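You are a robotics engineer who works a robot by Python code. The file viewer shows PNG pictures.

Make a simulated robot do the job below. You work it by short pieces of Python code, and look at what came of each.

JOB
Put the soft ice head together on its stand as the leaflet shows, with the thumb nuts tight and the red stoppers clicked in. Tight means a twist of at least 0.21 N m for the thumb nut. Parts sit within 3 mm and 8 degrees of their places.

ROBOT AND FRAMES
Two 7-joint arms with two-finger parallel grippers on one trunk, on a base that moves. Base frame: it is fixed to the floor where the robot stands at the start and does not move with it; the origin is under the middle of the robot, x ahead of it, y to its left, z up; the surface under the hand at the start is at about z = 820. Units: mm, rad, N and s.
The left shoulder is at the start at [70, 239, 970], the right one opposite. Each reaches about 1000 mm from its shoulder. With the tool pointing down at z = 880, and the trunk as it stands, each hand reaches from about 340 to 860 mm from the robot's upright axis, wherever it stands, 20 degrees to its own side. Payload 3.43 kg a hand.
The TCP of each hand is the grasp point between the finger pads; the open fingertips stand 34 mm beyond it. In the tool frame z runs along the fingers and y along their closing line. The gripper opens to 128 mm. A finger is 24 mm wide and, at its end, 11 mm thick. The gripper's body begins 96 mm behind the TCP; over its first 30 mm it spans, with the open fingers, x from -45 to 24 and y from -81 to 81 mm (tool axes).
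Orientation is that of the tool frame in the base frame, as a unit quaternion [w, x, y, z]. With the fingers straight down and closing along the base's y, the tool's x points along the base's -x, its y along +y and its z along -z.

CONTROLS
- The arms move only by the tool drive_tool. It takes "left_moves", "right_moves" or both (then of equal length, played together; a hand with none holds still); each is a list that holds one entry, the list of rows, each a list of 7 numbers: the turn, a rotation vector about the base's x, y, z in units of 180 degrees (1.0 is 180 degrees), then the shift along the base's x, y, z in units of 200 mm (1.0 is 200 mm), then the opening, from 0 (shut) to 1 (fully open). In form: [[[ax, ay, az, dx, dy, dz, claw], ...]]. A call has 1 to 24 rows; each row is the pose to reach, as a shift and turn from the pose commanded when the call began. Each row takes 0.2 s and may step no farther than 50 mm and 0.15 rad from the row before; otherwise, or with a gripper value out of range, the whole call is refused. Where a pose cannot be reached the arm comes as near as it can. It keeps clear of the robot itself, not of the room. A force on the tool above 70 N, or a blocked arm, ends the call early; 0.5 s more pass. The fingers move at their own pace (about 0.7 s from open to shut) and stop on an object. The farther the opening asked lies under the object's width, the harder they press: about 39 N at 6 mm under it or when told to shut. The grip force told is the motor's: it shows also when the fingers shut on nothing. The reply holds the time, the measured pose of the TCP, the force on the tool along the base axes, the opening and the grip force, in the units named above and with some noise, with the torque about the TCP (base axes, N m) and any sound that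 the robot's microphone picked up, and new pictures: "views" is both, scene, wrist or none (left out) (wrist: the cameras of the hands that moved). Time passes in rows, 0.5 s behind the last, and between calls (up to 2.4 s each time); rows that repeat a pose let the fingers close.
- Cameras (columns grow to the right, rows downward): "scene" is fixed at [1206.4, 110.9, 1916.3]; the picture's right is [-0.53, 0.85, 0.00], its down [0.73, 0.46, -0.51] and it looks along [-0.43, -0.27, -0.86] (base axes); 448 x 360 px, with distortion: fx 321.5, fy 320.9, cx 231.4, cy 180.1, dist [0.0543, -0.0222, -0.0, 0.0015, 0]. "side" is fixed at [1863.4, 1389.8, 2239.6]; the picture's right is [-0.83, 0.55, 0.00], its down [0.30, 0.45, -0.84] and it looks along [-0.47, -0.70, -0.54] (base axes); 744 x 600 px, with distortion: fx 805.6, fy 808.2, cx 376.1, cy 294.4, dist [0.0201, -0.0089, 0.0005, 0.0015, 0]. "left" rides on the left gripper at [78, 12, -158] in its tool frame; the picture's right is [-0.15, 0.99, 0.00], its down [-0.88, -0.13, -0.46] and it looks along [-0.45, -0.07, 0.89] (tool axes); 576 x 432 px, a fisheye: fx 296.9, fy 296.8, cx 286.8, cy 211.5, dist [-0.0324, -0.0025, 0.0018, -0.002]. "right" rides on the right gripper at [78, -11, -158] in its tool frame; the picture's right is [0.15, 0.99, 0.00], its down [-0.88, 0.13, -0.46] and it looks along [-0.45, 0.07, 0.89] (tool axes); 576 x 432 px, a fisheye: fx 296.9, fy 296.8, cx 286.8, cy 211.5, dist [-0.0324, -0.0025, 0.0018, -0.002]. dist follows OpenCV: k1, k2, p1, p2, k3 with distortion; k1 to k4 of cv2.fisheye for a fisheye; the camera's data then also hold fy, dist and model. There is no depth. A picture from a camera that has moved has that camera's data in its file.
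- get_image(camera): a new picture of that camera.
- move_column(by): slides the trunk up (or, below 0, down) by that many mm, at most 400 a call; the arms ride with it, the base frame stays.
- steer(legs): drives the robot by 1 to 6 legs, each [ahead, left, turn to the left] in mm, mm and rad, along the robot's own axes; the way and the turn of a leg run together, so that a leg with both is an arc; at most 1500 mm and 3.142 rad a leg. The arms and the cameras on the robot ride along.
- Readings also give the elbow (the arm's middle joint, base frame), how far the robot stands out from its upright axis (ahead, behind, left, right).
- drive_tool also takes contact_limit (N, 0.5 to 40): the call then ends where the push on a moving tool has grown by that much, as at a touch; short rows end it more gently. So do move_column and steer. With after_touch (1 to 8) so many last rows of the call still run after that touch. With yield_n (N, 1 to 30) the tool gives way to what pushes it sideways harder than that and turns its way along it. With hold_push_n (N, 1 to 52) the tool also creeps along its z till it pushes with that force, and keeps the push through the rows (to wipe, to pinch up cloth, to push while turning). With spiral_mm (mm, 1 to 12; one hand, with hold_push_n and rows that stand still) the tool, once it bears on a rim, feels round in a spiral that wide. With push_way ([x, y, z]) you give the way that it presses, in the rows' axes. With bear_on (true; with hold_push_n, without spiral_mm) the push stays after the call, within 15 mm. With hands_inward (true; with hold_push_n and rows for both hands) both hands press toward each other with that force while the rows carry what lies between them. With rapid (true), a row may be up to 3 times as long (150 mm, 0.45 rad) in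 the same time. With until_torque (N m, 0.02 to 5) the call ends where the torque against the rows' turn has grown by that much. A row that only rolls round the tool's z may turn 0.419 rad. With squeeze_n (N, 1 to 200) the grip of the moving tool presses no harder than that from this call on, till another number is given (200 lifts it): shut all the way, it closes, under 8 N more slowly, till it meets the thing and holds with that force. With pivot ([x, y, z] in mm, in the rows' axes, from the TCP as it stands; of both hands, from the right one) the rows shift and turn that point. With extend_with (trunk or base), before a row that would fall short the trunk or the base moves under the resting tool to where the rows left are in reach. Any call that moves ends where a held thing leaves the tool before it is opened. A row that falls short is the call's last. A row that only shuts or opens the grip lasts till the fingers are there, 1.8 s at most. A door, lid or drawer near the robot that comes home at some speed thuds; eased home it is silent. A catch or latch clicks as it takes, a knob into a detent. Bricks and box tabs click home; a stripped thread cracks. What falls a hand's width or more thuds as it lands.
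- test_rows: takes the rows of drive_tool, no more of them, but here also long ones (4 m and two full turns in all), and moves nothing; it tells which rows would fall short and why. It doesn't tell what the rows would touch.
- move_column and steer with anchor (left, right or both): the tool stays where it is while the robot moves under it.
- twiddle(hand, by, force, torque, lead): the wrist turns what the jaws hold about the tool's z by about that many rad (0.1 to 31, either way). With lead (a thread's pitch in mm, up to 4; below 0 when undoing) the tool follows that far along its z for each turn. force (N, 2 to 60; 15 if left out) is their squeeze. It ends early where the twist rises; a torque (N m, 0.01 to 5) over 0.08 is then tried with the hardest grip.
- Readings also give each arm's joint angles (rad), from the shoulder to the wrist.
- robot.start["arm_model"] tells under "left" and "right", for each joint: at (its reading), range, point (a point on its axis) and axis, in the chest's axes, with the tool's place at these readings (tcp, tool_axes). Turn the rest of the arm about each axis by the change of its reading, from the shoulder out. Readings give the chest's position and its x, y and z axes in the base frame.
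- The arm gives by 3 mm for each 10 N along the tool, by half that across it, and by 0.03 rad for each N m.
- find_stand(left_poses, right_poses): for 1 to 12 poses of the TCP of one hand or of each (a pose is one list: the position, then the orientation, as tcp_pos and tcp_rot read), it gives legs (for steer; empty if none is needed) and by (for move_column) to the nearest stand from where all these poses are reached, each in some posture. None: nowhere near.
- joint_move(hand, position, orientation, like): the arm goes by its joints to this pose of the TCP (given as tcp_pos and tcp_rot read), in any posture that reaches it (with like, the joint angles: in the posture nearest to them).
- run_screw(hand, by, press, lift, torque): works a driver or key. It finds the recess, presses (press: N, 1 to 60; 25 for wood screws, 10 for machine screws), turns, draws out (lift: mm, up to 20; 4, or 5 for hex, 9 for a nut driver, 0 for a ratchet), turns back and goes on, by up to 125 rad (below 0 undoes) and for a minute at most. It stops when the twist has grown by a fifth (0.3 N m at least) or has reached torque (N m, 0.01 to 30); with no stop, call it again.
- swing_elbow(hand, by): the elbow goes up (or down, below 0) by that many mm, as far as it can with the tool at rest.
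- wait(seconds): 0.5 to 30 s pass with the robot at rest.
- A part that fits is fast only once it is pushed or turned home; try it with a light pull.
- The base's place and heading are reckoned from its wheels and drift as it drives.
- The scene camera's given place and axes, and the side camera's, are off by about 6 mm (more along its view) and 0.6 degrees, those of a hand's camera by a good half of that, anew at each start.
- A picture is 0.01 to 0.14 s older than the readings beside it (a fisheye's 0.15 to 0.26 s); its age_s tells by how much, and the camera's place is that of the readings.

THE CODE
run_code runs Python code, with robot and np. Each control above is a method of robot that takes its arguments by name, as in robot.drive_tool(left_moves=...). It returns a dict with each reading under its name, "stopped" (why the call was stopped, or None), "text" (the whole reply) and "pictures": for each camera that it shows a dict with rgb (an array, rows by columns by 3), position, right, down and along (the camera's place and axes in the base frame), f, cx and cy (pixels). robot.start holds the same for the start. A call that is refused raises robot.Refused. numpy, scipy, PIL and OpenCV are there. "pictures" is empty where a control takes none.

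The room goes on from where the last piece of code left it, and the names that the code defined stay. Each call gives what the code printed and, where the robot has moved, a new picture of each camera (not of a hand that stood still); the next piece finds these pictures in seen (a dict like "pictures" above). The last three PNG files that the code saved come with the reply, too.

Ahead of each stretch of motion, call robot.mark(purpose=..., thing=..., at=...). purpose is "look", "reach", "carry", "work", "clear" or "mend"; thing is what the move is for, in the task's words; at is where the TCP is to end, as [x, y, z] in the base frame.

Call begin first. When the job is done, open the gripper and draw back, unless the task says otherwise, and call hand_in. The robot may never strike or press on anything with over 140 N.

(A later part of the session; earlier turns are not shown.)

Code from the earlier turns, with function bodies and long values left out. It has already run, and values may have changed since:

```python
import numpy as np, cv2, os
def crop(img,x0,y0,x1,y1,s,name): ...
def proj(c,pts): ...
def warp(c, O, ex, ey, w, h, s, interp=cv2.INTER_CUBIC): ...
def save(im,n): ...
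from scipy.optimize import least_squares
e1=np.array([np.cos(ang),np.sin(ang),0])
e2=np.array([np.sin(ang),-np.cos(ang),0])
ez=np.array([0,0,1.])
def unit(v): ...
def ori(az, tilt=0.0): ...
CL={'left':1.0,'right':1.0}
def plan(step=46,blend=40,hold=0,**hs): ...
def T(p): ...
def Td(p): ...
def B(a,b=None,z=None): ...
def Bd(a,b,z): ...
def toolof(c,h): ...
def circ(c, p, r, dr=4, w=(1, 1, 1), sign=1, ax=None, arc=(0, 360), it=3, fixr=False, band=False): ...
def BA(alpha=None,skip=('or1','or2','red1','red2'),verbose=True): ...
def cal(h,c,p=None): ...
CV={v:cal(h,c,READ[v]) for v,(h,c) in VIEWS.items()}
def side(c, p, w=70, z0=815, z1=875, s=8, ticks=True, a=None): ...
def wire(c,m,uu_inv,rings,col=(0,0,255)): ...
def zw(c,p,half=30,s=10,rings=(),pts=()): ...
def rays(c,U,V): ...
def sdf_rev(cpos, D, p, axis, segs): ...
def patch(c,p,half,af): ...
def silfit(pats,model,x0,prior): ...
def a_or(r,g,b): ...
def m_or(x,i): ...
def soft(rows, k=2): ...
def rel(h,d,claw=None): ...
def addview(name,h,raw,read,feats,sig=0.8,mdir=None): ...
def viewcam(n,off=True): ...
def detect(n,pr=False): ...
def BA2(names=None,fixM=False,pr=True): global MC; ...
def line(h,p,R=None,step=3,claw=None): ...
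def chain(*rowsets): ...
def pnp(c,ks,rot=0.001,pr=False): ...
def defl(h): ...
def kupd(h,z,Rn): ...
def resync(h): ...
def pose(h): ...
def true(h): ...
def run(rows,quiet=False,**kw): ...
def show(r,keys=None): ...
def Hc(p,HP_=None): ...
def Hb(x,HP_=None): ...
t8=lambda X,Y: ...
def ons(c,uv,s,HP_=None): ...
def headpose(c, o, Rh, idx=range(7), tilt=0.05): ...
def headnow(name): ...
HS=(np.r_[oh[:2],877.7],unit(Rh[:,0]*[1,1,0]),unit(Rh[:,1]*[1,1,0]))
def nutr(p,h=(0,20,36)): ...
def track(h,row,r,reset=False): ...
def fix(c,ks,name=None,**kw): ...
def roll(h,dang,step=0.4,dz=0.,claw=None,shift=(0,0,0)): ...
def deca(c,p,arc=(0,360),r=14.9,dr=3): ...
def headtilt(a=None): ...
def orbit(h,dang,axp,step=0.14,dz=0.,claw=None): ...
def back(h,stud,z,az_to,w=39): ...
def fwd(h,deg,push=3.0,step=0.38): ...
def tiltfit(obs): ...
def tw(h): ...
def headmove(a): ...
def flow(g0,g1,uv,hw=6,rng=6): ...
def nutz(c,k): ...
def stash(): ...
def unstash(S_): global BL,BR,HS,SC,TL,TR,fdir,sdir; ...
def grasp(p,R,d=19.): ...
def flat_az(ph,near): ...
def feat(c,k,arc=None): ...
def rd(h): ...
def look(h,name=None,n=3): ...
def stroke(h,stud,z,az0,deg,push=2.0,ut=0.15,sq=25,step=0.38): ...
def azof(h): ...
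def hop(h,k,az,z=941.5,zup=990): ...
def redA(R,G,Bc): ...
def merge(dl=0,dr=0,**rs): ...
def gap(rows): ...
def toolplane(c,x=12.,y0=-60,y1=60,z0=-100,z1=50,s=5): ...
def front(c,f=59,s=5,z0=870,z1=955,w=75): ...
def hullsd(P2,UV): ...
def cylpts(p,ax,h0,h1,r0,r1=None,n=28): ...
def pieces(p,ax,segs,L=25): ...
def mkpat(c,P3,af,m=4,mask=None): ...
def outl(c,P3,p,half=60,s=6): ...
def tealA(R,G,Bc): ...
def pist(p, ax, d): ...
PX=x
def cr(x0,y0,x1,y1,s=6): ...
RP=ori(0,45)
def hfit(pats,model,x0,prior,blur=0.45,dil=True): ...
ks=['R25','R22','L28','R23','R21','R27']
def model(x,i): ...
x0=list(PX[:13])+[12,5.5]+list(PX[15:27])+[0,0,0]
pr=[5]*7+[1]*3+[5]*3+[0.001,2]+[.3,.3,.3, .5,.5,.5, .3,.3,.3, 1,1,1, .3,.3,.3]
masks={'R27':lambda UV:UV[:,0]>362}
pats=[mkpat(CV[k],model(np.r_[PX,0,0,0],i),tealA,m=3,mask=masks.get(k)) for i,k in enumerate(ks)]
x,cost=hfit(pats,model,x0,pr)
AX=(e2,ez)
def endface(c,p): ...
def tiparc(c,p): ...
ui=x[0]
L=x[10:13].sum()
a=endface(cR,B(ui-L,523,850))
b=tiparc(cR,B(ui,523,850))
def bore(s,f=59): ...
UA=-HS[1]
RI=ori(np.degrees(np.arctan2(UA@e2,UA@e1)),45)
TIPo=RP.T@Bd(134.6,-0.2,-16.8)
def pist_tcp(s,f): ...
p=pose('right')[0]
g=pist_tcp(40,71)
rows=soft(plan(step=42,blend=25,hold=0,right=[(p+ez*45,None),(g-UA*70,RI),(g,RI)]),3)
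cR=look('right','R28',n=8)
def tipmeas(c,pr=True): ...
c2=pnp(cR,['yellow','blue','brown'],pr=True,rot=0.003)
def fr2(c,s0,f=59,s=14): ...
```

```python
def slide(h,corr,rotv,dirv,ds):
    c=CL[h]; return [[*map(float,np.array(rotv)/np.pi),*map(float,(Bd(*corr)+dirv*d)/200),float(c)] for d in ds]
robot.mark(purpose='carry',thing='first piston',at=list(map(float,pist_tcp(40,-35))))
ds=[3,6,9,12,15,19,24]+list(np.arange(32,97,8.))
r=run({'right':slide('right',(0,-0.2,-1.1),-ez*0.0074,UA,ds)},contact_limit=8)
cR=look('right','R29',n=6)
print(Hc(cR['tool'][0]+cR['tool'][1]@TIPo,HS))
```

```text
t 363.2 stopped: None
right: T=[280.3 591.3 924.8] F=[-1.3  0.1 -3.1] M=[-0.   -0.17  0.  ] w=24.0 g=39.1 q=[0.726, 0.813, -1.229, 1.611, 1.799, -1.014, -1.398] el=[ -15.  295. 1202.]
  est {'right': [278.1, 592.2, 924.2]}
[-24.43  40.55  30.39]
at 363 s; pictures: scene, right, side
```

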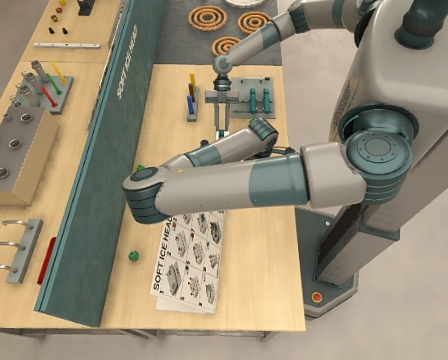

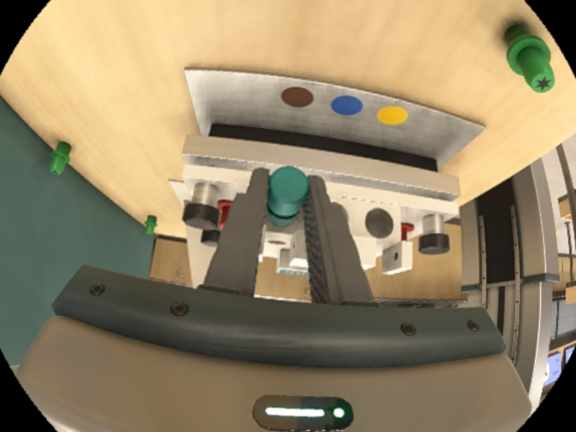

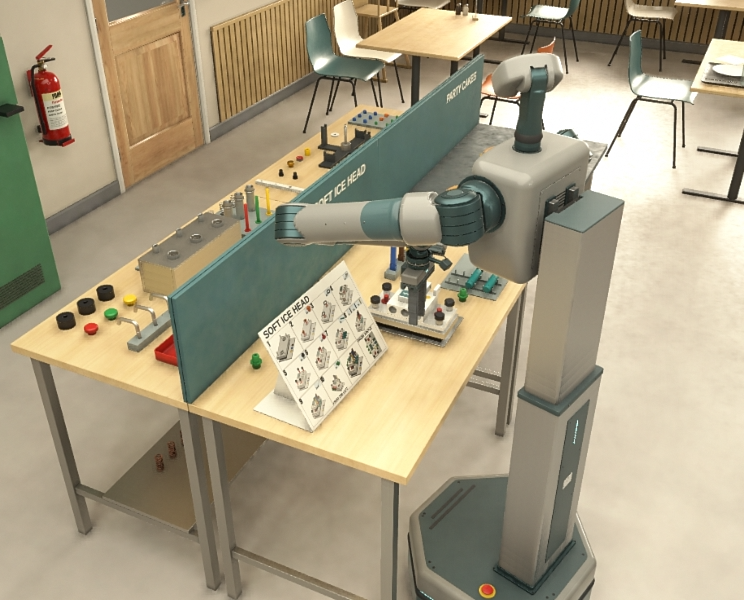

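```python
cL=look('left','L30',n=8)
c2=pnp(cR,['yellow','blue','brown'],pr=True,rot=0.002)
print(Hc(c2['tool'][0],HS), Hc(cR['tool'][0],HS))
for c in (cR,c2):
    p,r_,e=circ(c,bore(-40),12.7,dr=3,ax=(HS[2],ez)); print('near bore',Hc(p,HS).round(2),round(r_,2),round(e,2))
    for f in (108,110,112):
        q,r_,e=circ(c,bore(40,f),12,dr=2.5,w=(1,-1,0),ax=AX,arc=(215,325),fixr=True); print(' end',Hc(q,HS).round(2))
save(np.hstack([zw(cL,bore(20,80),50,8),zw(cR,bore(0,70),100,4)]),'a.png')
```

```text
yellow [295.57 512.72 825.75] 12.1 0.12
   blue [295.76 552.34 825.63] 12.6 0.05
   brown [295.8  592.14 825.45] 12.7 0.06
pnp shift [-2.74  1.14  0.53] rot [ 0.04 -0.01 -0.03] res 0.16 tool [275.24 593.06 925.35]
[112.91  40.82  47.65] [110.17  39.66  47.12]
near bore [ 59.   -38.9   30.69] 12.62 0.08
 end [108.    39.66  29.6 ]
 end [110.    39.78  30.62]
 end [112.    39.91  31.65]
near bore [ 59.   -38.84  30.4 ] 12.77 0.08
 end [108.    40.62  28.73]
 end [110.    40.75  29.75]
 end [111.99  40.88  30.77]
at 363 s; pictures: a.png
```

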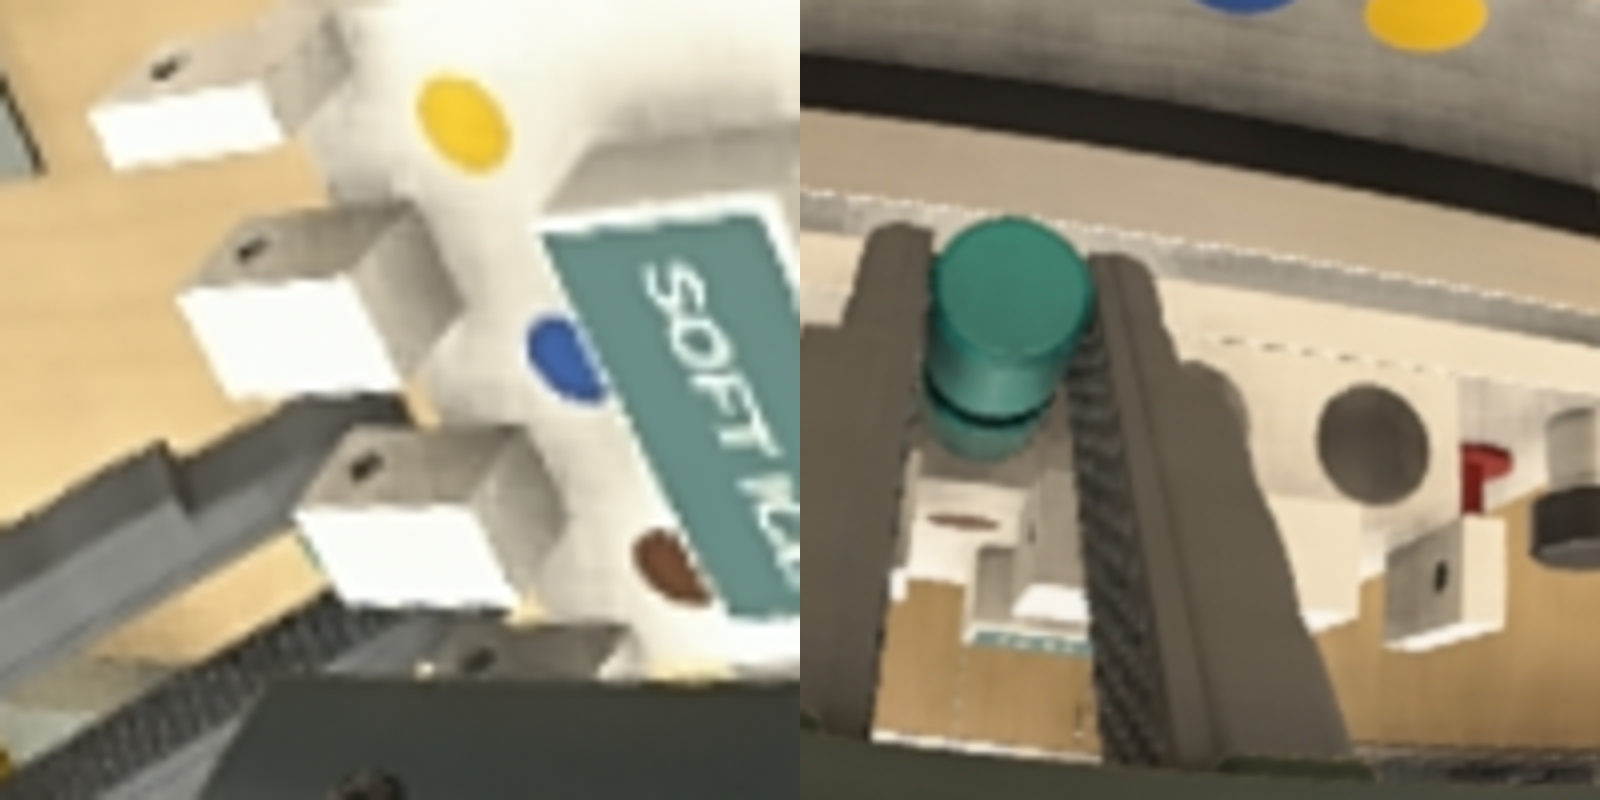

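```python
robot.mark(purpose='work',thing='first piston',at=list(map(float,pist_tcp(40,-35))))
r=run({'right':slide('right',(0,0,-0.5),[0,0,0],UA,[3,6,8,10,11.5,13])},contact_limit=6)
cR=look('right','R30',n=6)
print(Hc(cR['tool'][0],HS)); c2=pnp(cR,['yellow','blue','brown'],rot=0.002); print(Hc(c2['tool'][0],HS))
```

```text
t 364.6 stopped: None
right: T=[291.8 592.  925.3] F=[-3.9 -1.7 -4. ] M=[-0.02 -0.22  0.1 ] w=24.0 g=39.2 q=[0.726, 0.801, -1.234, 1.623, 1.78, -1.005, -1.372] el=[ -13.  296. 1202.]
  est {'right': [290.3, 592.0, 924.2]}
[98.72 39.9  47.62]
pnp shift [-1.07  1.03  0.23] rot [ 0.03 -0.   -0.03] res 0.12 tool [288.36 593.25 925.54]
[99.78 40.94 47.84]
at 365 s; pictures: scene, right, side
```

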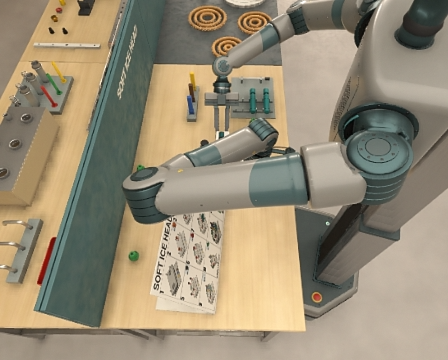

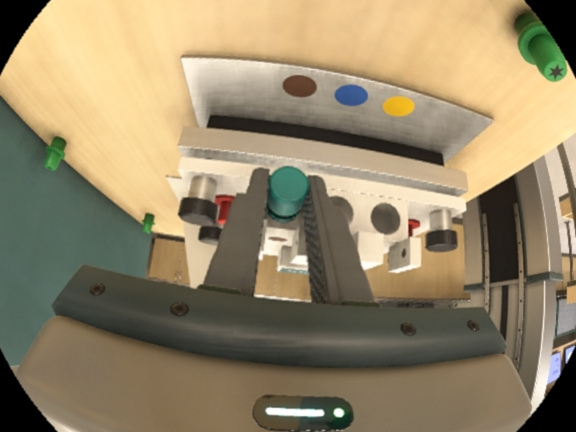

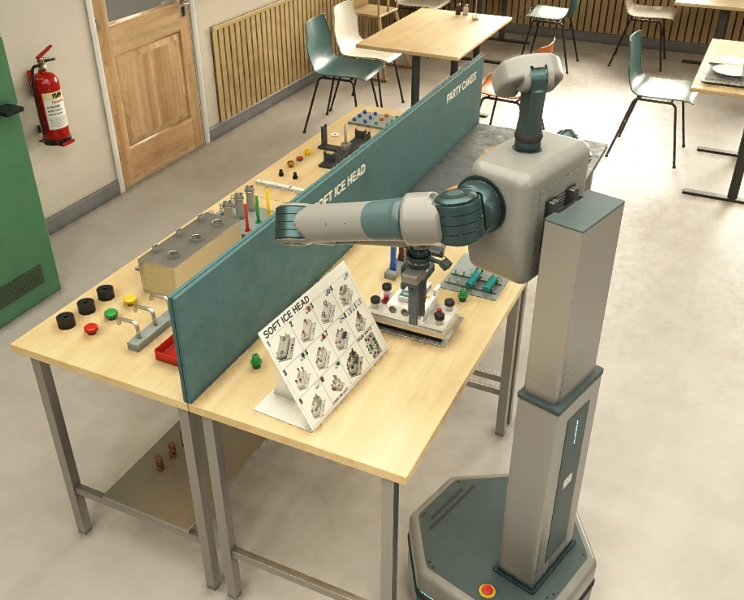

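```python
r=run({'right':slide('right',(0,-0.2,-0.5),[0,0,0],UA,[1.2,2.4,2.4])},contact_limit=10)
cR=look('right','R31',n=6)
print(Hc(cR['tool'][0],HS)); c2=pnp(cR,['yellow','blue','brown'],rot=0.002); print(Hc(c2['tool'][0],HS))
```

```text
t 365.4 stopped: None
right: T=[291.8 592.  925.3] F=[-6.3 -0.5 -1.5] M=[ 0.05 -0.2   0.1 ] w=24.1 g=39.0 q=[0.724, 0.799, -1.234, 1.625, 1.778, -1.004, -1.37] el=[ -12.  297. 1201.]
  est {'right': [291.3, 592.1, 924.9]}
[98.41 39.89 47.82]
pnp shift [-1.23  0.95 -0.07] rot [ 0.03 -0.   -0.03] res 0.13 tool [288.51 593.15 925.45]
[99.63 40.85 47.75]
at 365 s; pictures: scene, side
```

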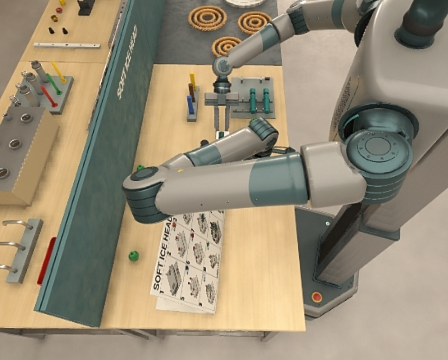

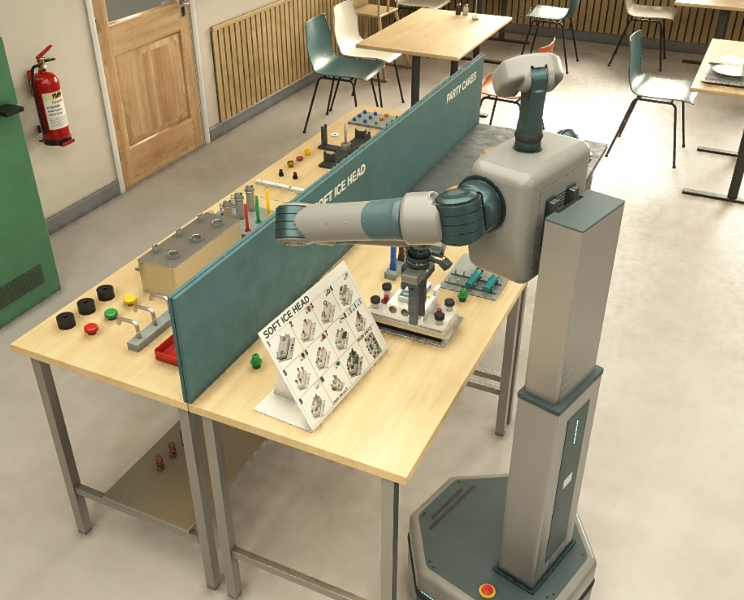

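```python
def next_piston(v,name):
    g=B(-15.6,v,862.4)
    robot.mark(purpose='clear',thing='piston',at=list(map(float,pose('right')[0]-RI[:,2]*45)))
    run({'right':[rel('right',(-2,0,0.3)),rel('right',(-2,0,0.3),29.5)]},quiet=True)
    p=pose('right')[0]
    rows=soft(plan(step=46,blend=25,right=[(p-RI[:,2]*42,None,30),(g+Bd(12,3,62),RP,38),(g,RP,38)]),3); rows['right']+=[rows['right'][-1][:6]+[0.]]
    robot.mark(purpose='reach',thing=name,at=list(map(float,g)))
    return run(rows,squeeze_n=200)
r=next_piston(459.9,'second piston')
cR=look('right','R32',n=6); tipmeas(cR); print(T(cR['tool'][0]))
cL=look('left','L31',n=6)
save(np.hstack([zw(cL,bore(20,80),50,8),zw(cR,B(60,460,850),50,8,rings=[(cR['tool'][0]+cR['tool'][1]@TIPo,12,AX)])]),'a.png')
```

```text
t 370.5 stopped: None
right: T=[-14.1 458.7 860.5] F=[-0.7  1.1  0.8] M=[-0.02  0.02 -0.12] w=24.0 g=38.9 q=[0.574, 1.007, -1.101, 0.977, 2.121, -1.367, -2.251] el=[ -52.  213. 1228.]
  est {'right': [-15.9, 459.4, 861.9]}
tip [270.32 -89.5  -27.86] 0.25 end [405.13 -91.91 -30.84] 0.05 tip in tool [134.61   2.57 -11.37]
[-16.07 458.9  861.25]
at 371 s; pictures: scene, right, side, a.png
```

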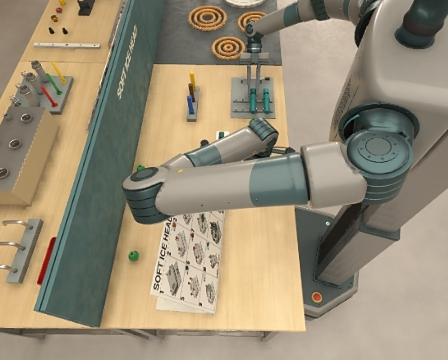

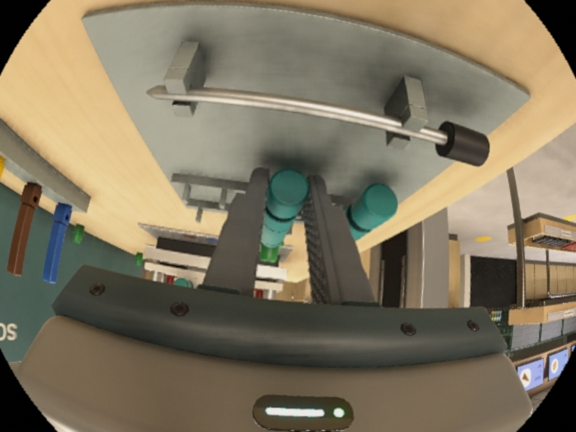

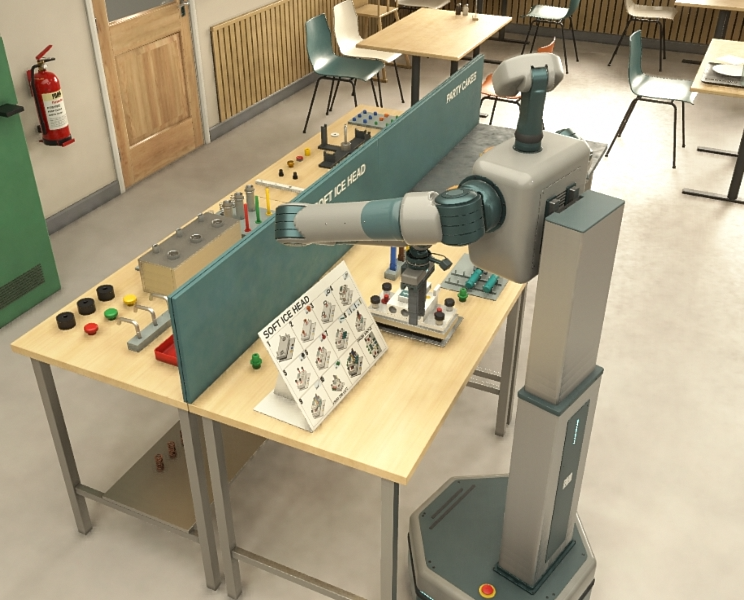

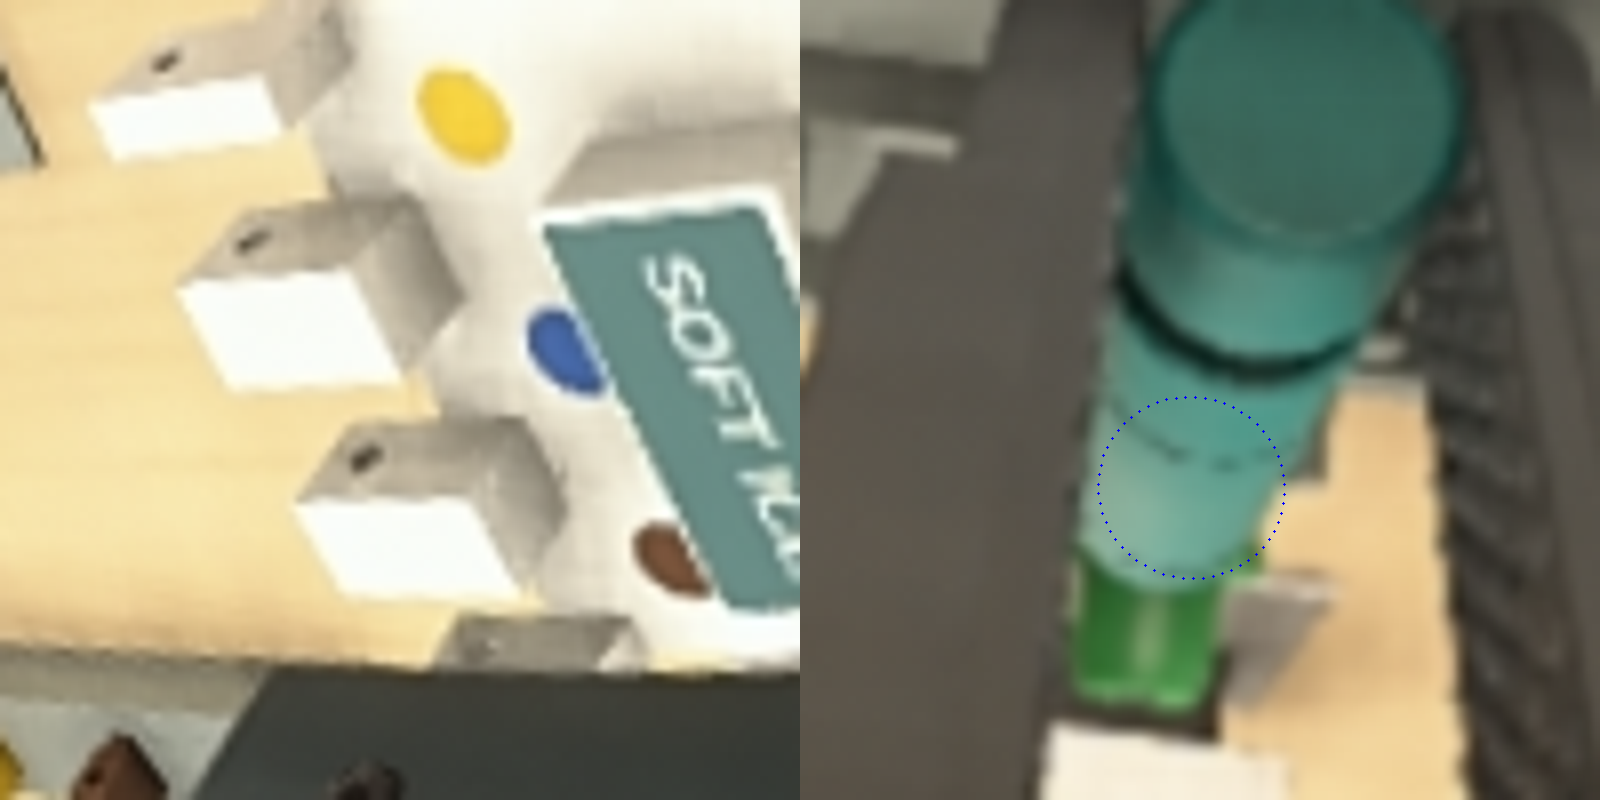

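```python
def carry_piston(s,name,dz=-15.2,dv=0.3):
    global TIPo
    TIPo=RP.T@Bd(134.6,dv,dz)
    p=pose('right')[0]; g=pist_tcp(s,72)-ez*0.6
    rows=soft(plan(step=42,blend=22,hold=0,right=[(p+ez*55,None),(g-UA*70,RI),(g,RI)]),3); rows['right']+=[rows['right'][-1]]
    robot.mark(purpose='carry',thing=name,at=list(map(float,pist_tcp(s,-35))))
    run(rows)
    c=look('right',n=8); tipmeas(c); print('tool',Hc(c['tool'][0],HS))
    c2=pnp(c,['yellow','blue','brown'],rot=0.002); tipmeas(c2)
    save(np.hstack([fr2(c,s),fr2(c2,s)]),'a.png'); return c,c2
cR,c2=carry_piston(0,'second piston')
```

```text
t 372.9 stopped: None
right: T=[185.8 552.  923.5] F=[ 0.   0.6 -1.1] M=[-0.02 -0.06 -0.01] w=23.7 g=39.5 q=[0.682, 0.958, -1.185, 1.552, 1.936, -1.089, -1.632] el=[ -45.  245. 1229.]
  est {'right': [182.3, 551.6, 923.2]}
tip [70.67  1.41 30.82] 0.16 end [205.48   0.18  31.74] 0.06 tip in tool [134.6    1.81 -15.09]
tool [205.25   0.13  46.13]
pnp shift [-0.04  0.26  0.73] rot [ 0.03  0.   -0.01] res 0.16 tool [183.07 552.13 924.57]
tip [70.7   1.69 31.56] 0.16 end [205.51   0.44  32.48] 0.06 tip in tool [134.6    1.81 -15.09]
at 373 s; pictures: scene, right, side, a.png
```

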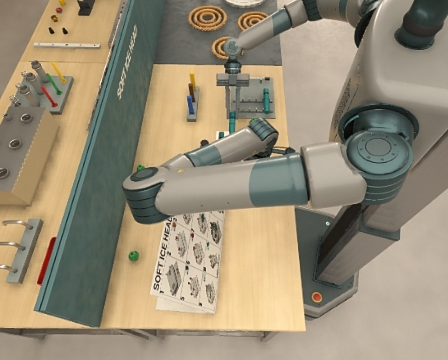

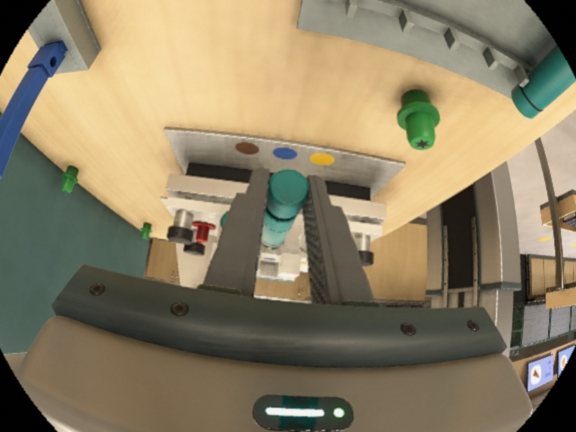

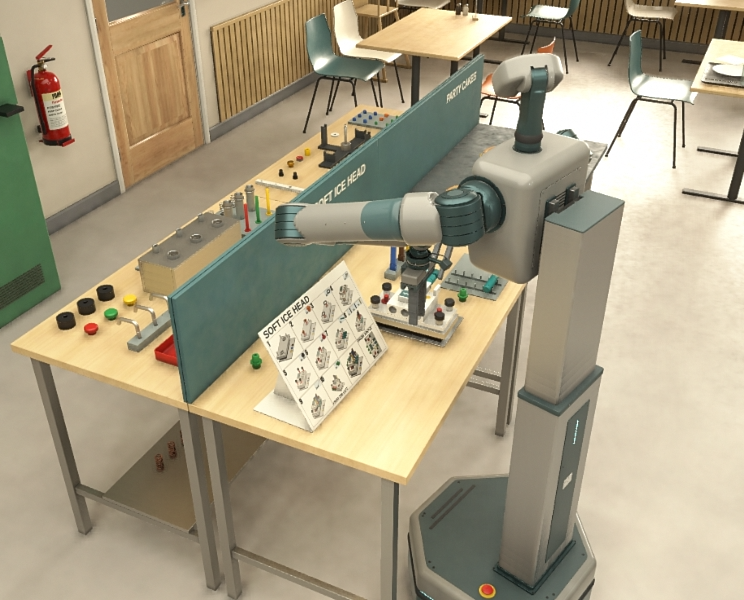

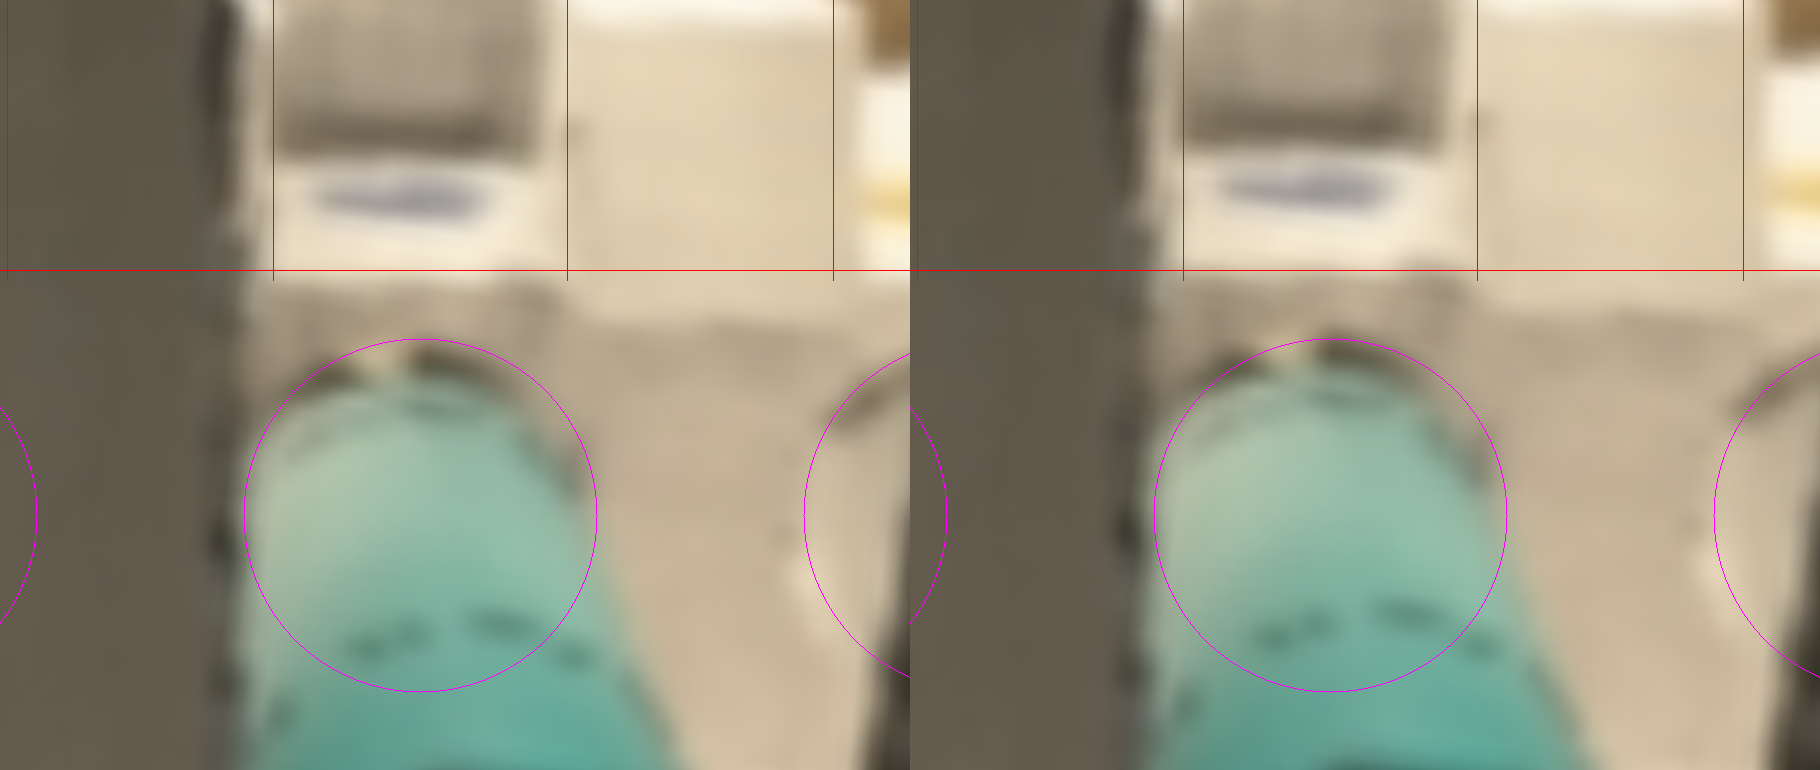

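```python
ds=[3,6,9,12,15,19,24]+list(np.arange(33,100,9.))+[101,104,106.5,109]
r=run({'right':slide('right',(0,-0.1,-1.2),ez*0.009,UA,ds)},contact_limit=8)
cR=look('right',n=6)
print(Hc(cR['tool'][0],HS)); c2=pnp(cR,['yellow','blue','brown'],rot=0.002); print(Hc(c2['tool'][0],HS))
```

```text
t 378.8 stopped: stopped in row 19 (right hand): the force on the tool changed by as much as was asked; the commanded pose now lies on the row's line, as far along as the tool got
right: T=[289.7 553.1 921.6] F=[-3.5  0.4  0.1] M=[ 0.    0.01 -0.07] w=23.7 g=38.9 q=[0.682, 0.869, -1.255, 1.719, 1.772, -0.958, -1.377] el=[ -24.  269. 1206.]
["stopped in row 19 (right hand): the force on the tool changed by as much as was asked; the commanded pose now lies on the row's line, as far along as the tool got"]
  est {'right': [287.4, 553.0, 922.1]}
[100.95   0.45  44.94]
pnp shift [ 0.56  0.48 -0.17] rot [ 0.04  0.   -0.04] res 0.12 tool [287.97 553.22 922.47]
[100.39   0.92  44.77]
at 379 s; pictures: scene, right, side
```

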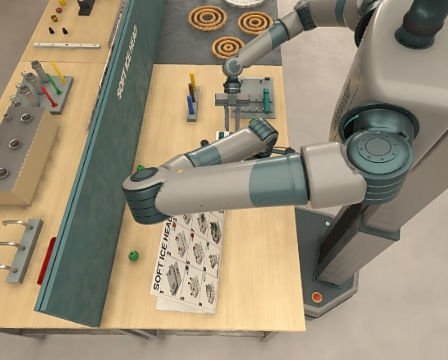

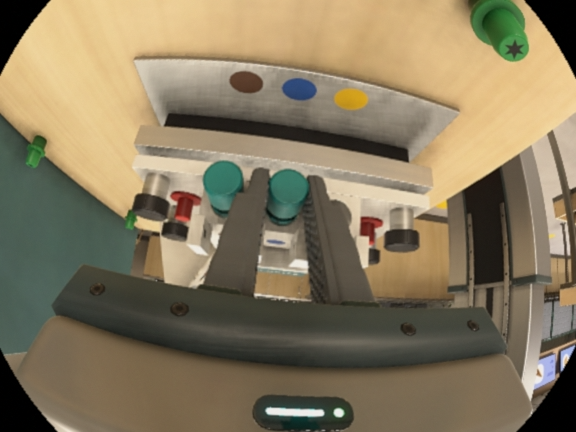

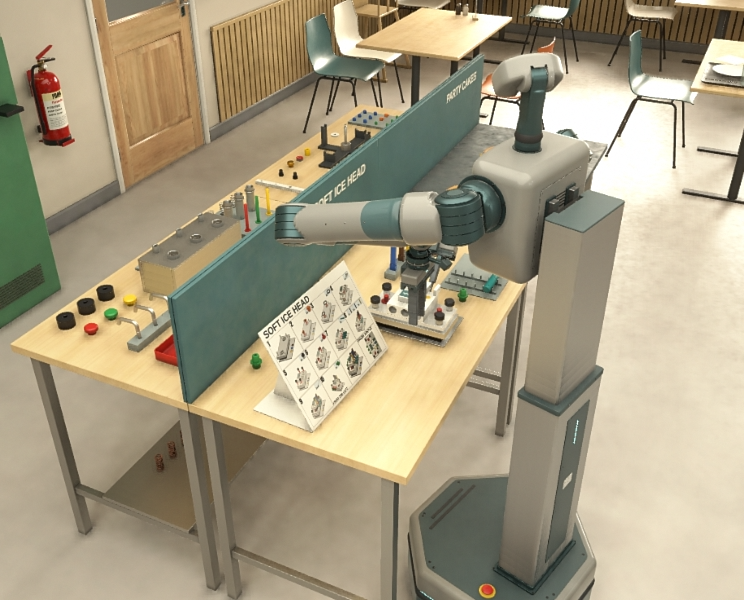

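```python
def next_piston(v,name):
    g=B(-15.6,v,863.0)
    robot.mark(purpose='clear',thing='piston',at=list(map(float,pose('right')[0]-RI[:,2]*45)))
    run({'right':[rel('right',(0,0,0),28.5)]},quiet=True)
    p=pose('right')[0]
    rows=soft(plan(step=46,blend=20,right=[(p-RI[:,2]*50,None,28.5),(g+Bd(12,3,62),RP,38),(g,RP,38)]),3); rows['right']+=[rows['right'][-1][:6]+[0.]]
    robot.mark(purpose='reach',thing=name,at=list(map(float,g)))
    return run(rows,squeeze_n=200)
r=next_piston(398.4,'third piston')
cR=look('right','R33',n=6); p,q=tipmeas(cR); print(T(cR['tool'][0]),Td(q-cR['tool'][0]))
save(zw(cR,B(60,398,850),50,8,rings=[(p,12,AX),(q,12,AX)]),'a.png')
```

```text
t 382.8 stopped: None
right: T=[-13.  398.9 861.3] F=[-0.1  2.5  1.7] M=[-0.05  0.11 -0.11] w=24.1 g=38.9 q=[0.469, 1.126, -1.121, 1.122, 2.189, -1.283, -2.283] el=[ -64.  167. 1252.]
  est {'right': [-15.6, 398.8, 862.8]}
tip [ 270.35 -148.96  -32.52] 0.15 end [ 405.17 -151.56  -31.06] 0.08 tip in tool [134.61   2.66 -16.72]
[-15.77 399.24 862.04] [ -0.22  -0.12 -15.41]
at 383 s; pictures: scene, right, side, a.png
```

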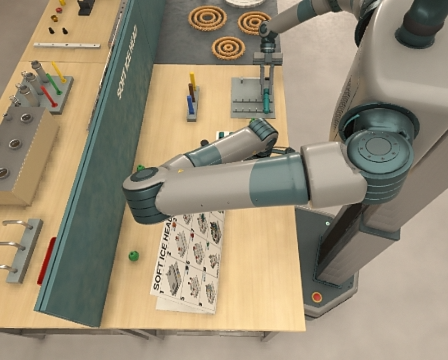

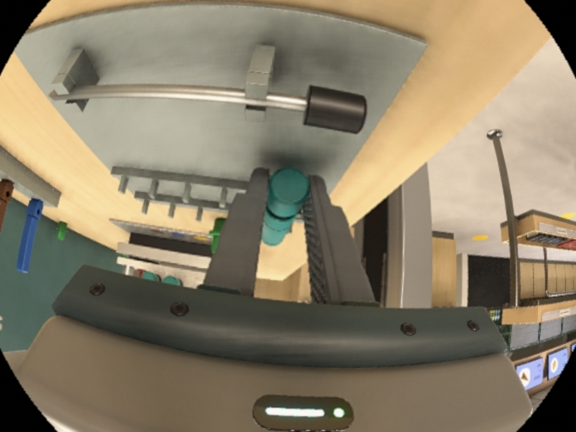

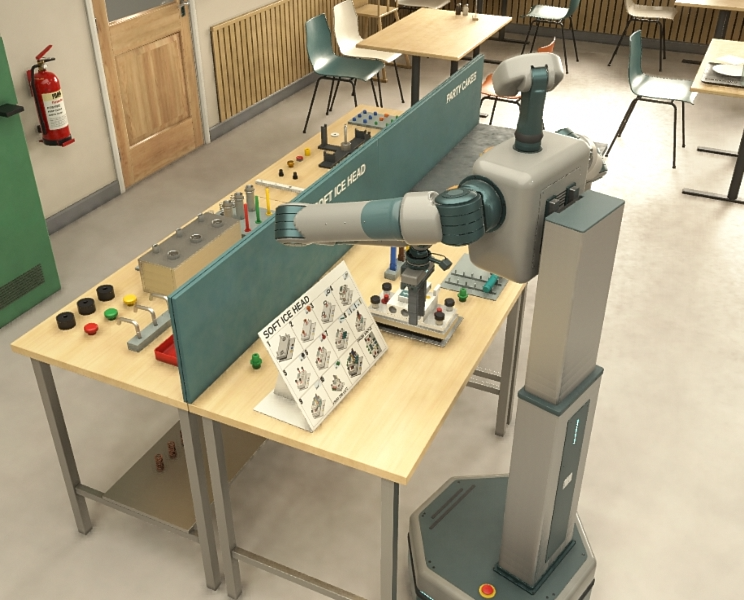

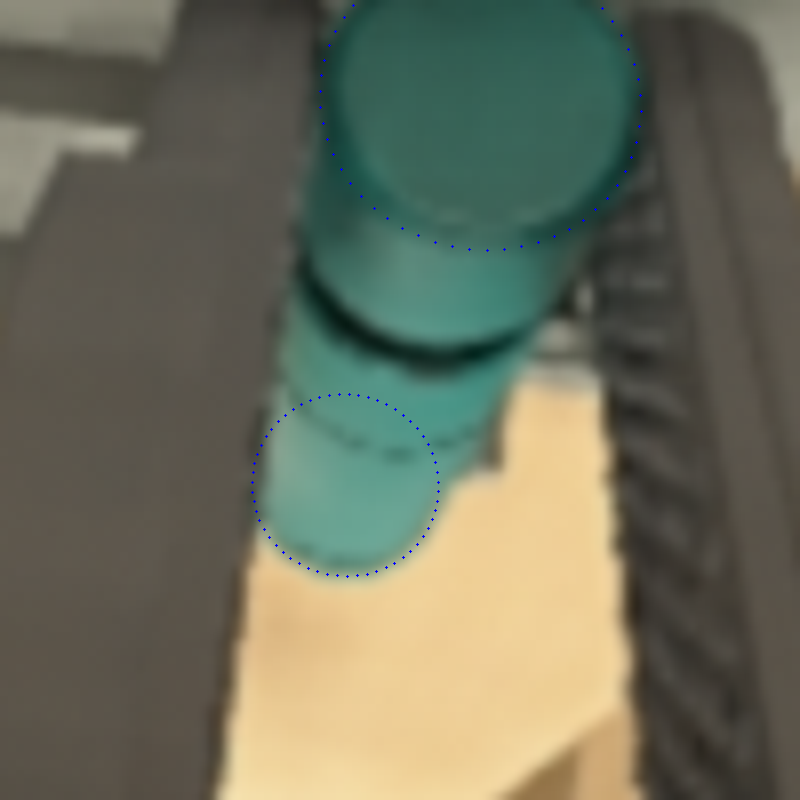

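```python
cR,c2=carry_piston(-40,'third piston',dz=-16.3,dv=1.2)
```

```text
t 385.4 stopped: None
right: T=[182.1 510.1 923.6] F=[ 0.4 -1.1 -0.9] M=[-0.04 -0.06  0.03] w=23.9 g=39.5 q=[0.632, 1.038, -1.199, 1.644, 1.943, -1.04, -1.639] el=[ -57.  215. 1245.]
  est {'right': [181.2, 510.3, 924.0]}
tip [ 73.8  -39.7   30.26] 0.14 end [208.61 -41.19  31.66] 0.05 tip in tool [134.6    2.02 -16.23]
tool [208.35 -41.07  46.93]
pnp shift [-1.18  0.21 -0.1 ] rot [ 0.04 -0.   -0.02] res 0.15 tool [179.05 510.86 924.53]
tip [ 74.98 -39.44  30.15] 0.14 end [209.78 -40.98  31.55] 0.05 tip in tool [134.6    2.02 -16.23]
at 385 s; pictures: scene, right, side, a.png
```

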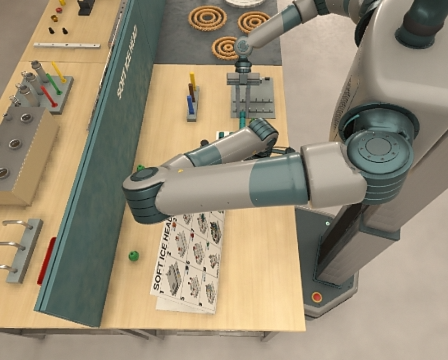

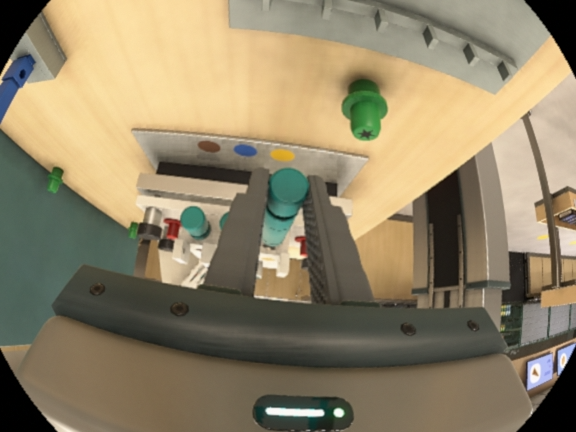

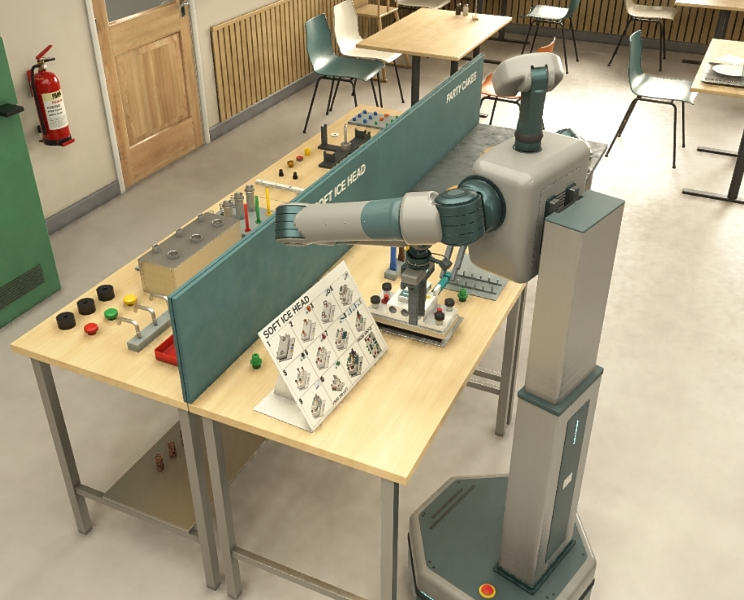

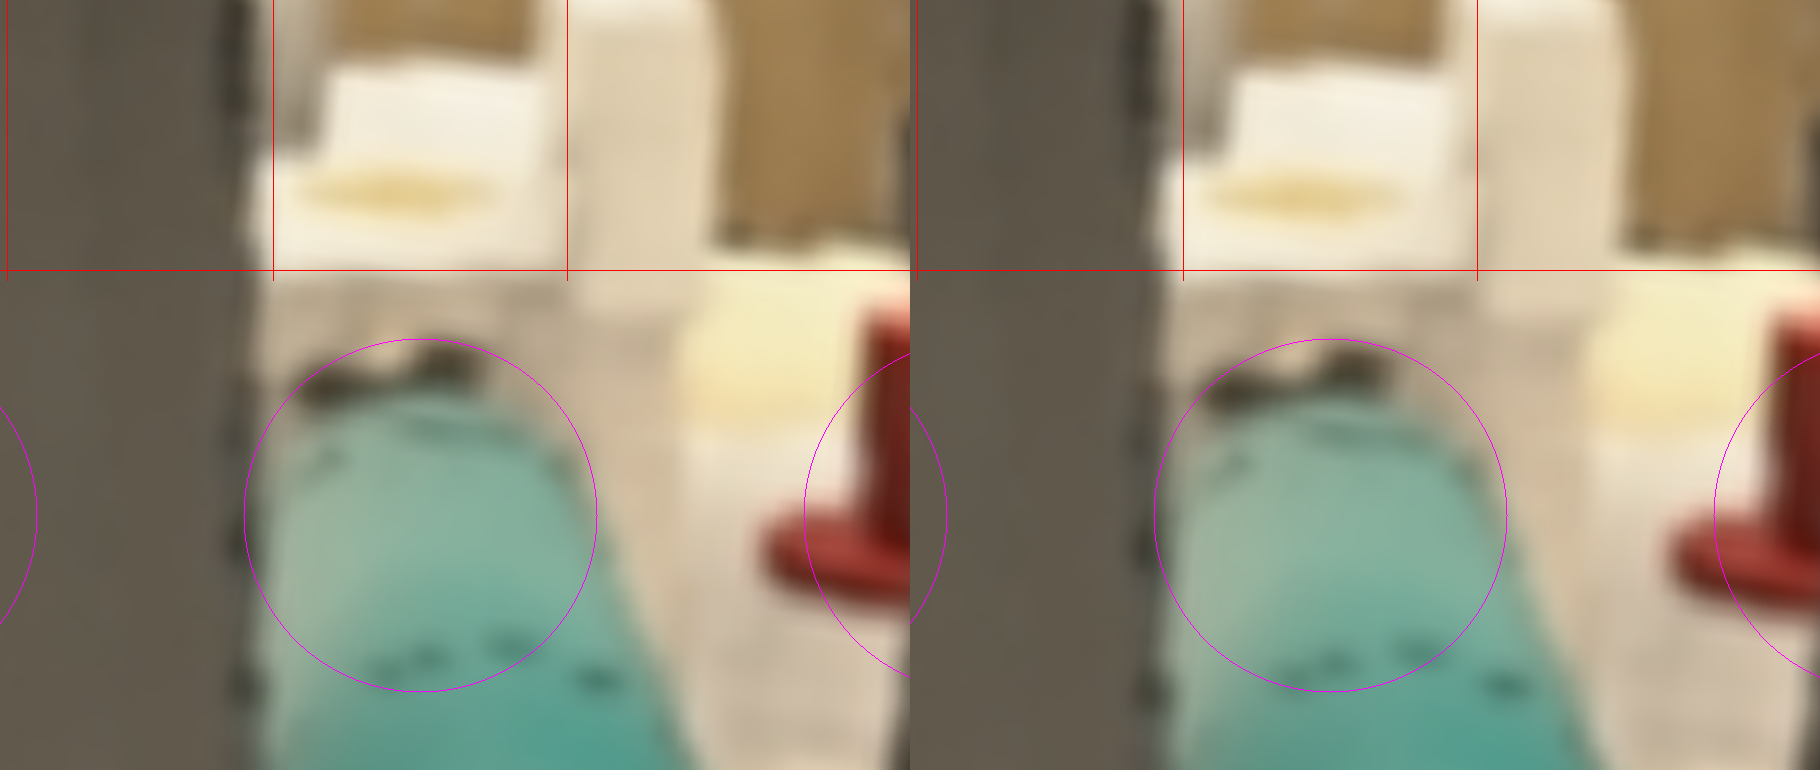

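```python
ds=[3,6,9,12,15,18,22,27]+list(np.arange(36,100,9.))+[103,106,109,112.5]
r=run({'right':slide('right',(0,1.3,-0.7),ez*0.0096+np.cross(UA,ez)*0.005,UA,ds)},contact_limit=8)
cR=look('right','R34',n=6)
print(Hc(cR['tool'][0],HS)); c2=pnp(cR,['yellow','blue','brown'],rot=0.002); print(Hc(c2['tool'][0],HS))
for s_ in (-40,0,40):
    for f in (98,100,102):
        q,r_,e=circ(c2,bore(s_,f),12,dr=2.5,w=(1,-1,0),ax=(HS[2],ez),arc=(215,325) if s_==-40 else (200,400),fixr=True); print(s_,Hc(q,HS).round(2),round(e,2))
```

```text
t 391.4 stopped: stopped in row 20 (right hand): the force on the tool changed by as much as was asked; the commanded pose now lies on the row's line, as far along as the tool got
right: T=[290.9 513.4 922.6] F=[-3.3  0.4  0. ] M=[-0.02 -0.05 -0.11] w=23.9 g=38.7 q=[0.641, 0.939, -1.271, 1.817, 1.751, -0.913, -1.356] el=[ -39.  240. 1219.]
["stopped in row 20 (right hand): the force on the tool changed by as much as was asked; the commanded pose now lies on the row's line, as far along as the tool got"]
  est {'right': [288.6, 513.3, 923.1]}
[100.58 -39.28  45.52]
pnp shift [-0.07  0.17  0.17] rot [ 0.04  0.   -0.04] res 0.12 tool [287.92 513.19 923.38]
[100.65 -39.11  45.68]
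-40 [ 98.   -39.42  29.02] 0.04
-40 [100.   -39.27  30.02] 0.03
-40 [102.   -39.11  31.03] 0.03
0 [98.    0.98 29.23] 0.05
0 [100.     0.58  30.24] 0.06
0 [102.     0.15  31.23] 0.08
40 [98.   40.86 29.41] 0.05
40 [100.    39.96  30.41] 0.05
40 [102.    39.05  31.39] 0.08
at 391 s; pictures: scene, right, side
```

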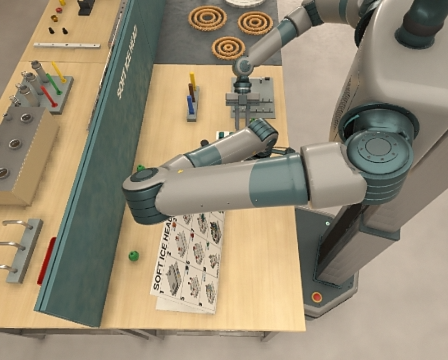

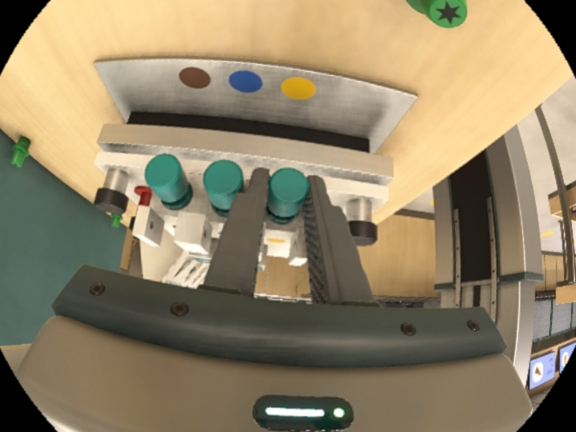

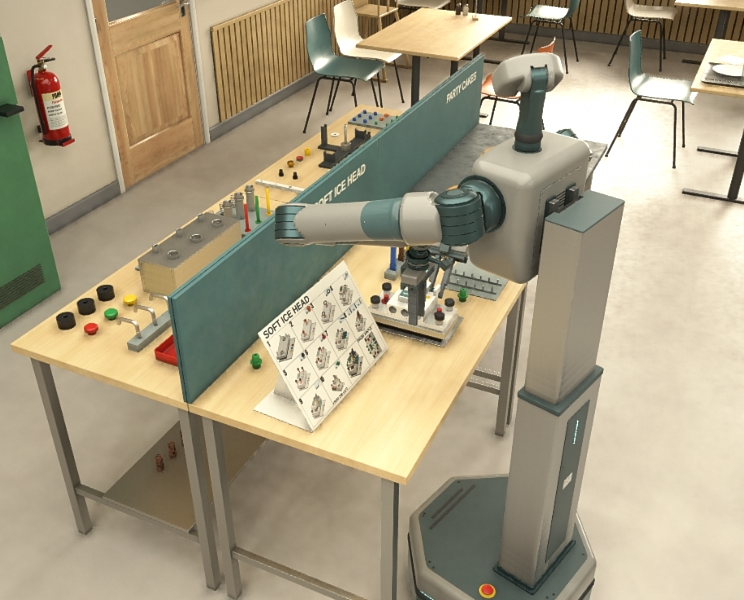

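```python
def vplane(c,v,u0,u1,z0,z1,s=4):
    m=warp(c,B(u1,v,z1),-e1,-ez,u1-u0,z1-z0,s).copy()
    for z in range(int(np.ceil(z0/10))*10,z1,10):
        y=int(round((z1-z)*s)); cv2.line(m,(0,y),(10,y),(255,0,0))
        if z%20==0: cv2.putText(m,str(z),(12,y+4),0,0.45,(255,0,0),1)
    for a in range(int(np.ceil(u0/10))*10,u1,10):
        x=int(round((u1-a)*s)); cv2.line(m,(x,0),(x,10),(255,0,0))
        if a%20==0: cv2.putText(m,str(a),(x-10,22),0,0.45,(255,0,0),1)
    return m
def uplane(c,u,v0,v1,z0,z1,s=4):
    m=warp(c,B(u,v1,z1),-e2,-ez,v1-v0,z1-z0,s).copy()
    for z in range(int(np.ceil(z0/10))*10,z1,10):
        y=int(round((z1-z)*s)); cv2.line(m,(0,y),(10,y),(255,0,0))
        if z%20==0: cv2.putText(m,str(z),(12,y+4),0,0.45,(255,0,0),1)
    for a in range(int(np.ceil(v0/10))*10,v1,10):
        x=int(round((v1-a)*s)); cv2.line(m,(x,0),(x,10),(255,0,0))
        if a%20==0: cv2.putText(m,str(a),(x-10,22),0,0.45,(255,0,0),1)
    return m
ks=['R25','R27','R28','R32','R21','L28']
for k in ks: print(k,T(np.array(CV[k]['position'])).round())
ims=[vplane(CV[k],727,-55,155,815,985,3.2) for k in ks]
save(np.vstack([np.hstack(ims[:3]),np.hstack(ims[3:])]),'a.png')
crop(CV['R27']['rgb'],0,100,140,300,5,'b.png'); crop(CV['R28']['rgb'],0,0,160,200,5,'c.png')
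```

```text
R25 [  75.  600. 1018.]
R27 [-178.  532.  915.]
R28 [ 20. 603. 979.]
R32 [-178.  469.  915.]
R21 [  59.  634. 1347.]
L28 [ 402.  389. 1114.]
at 391 s; pictures: b.png, c.png
```

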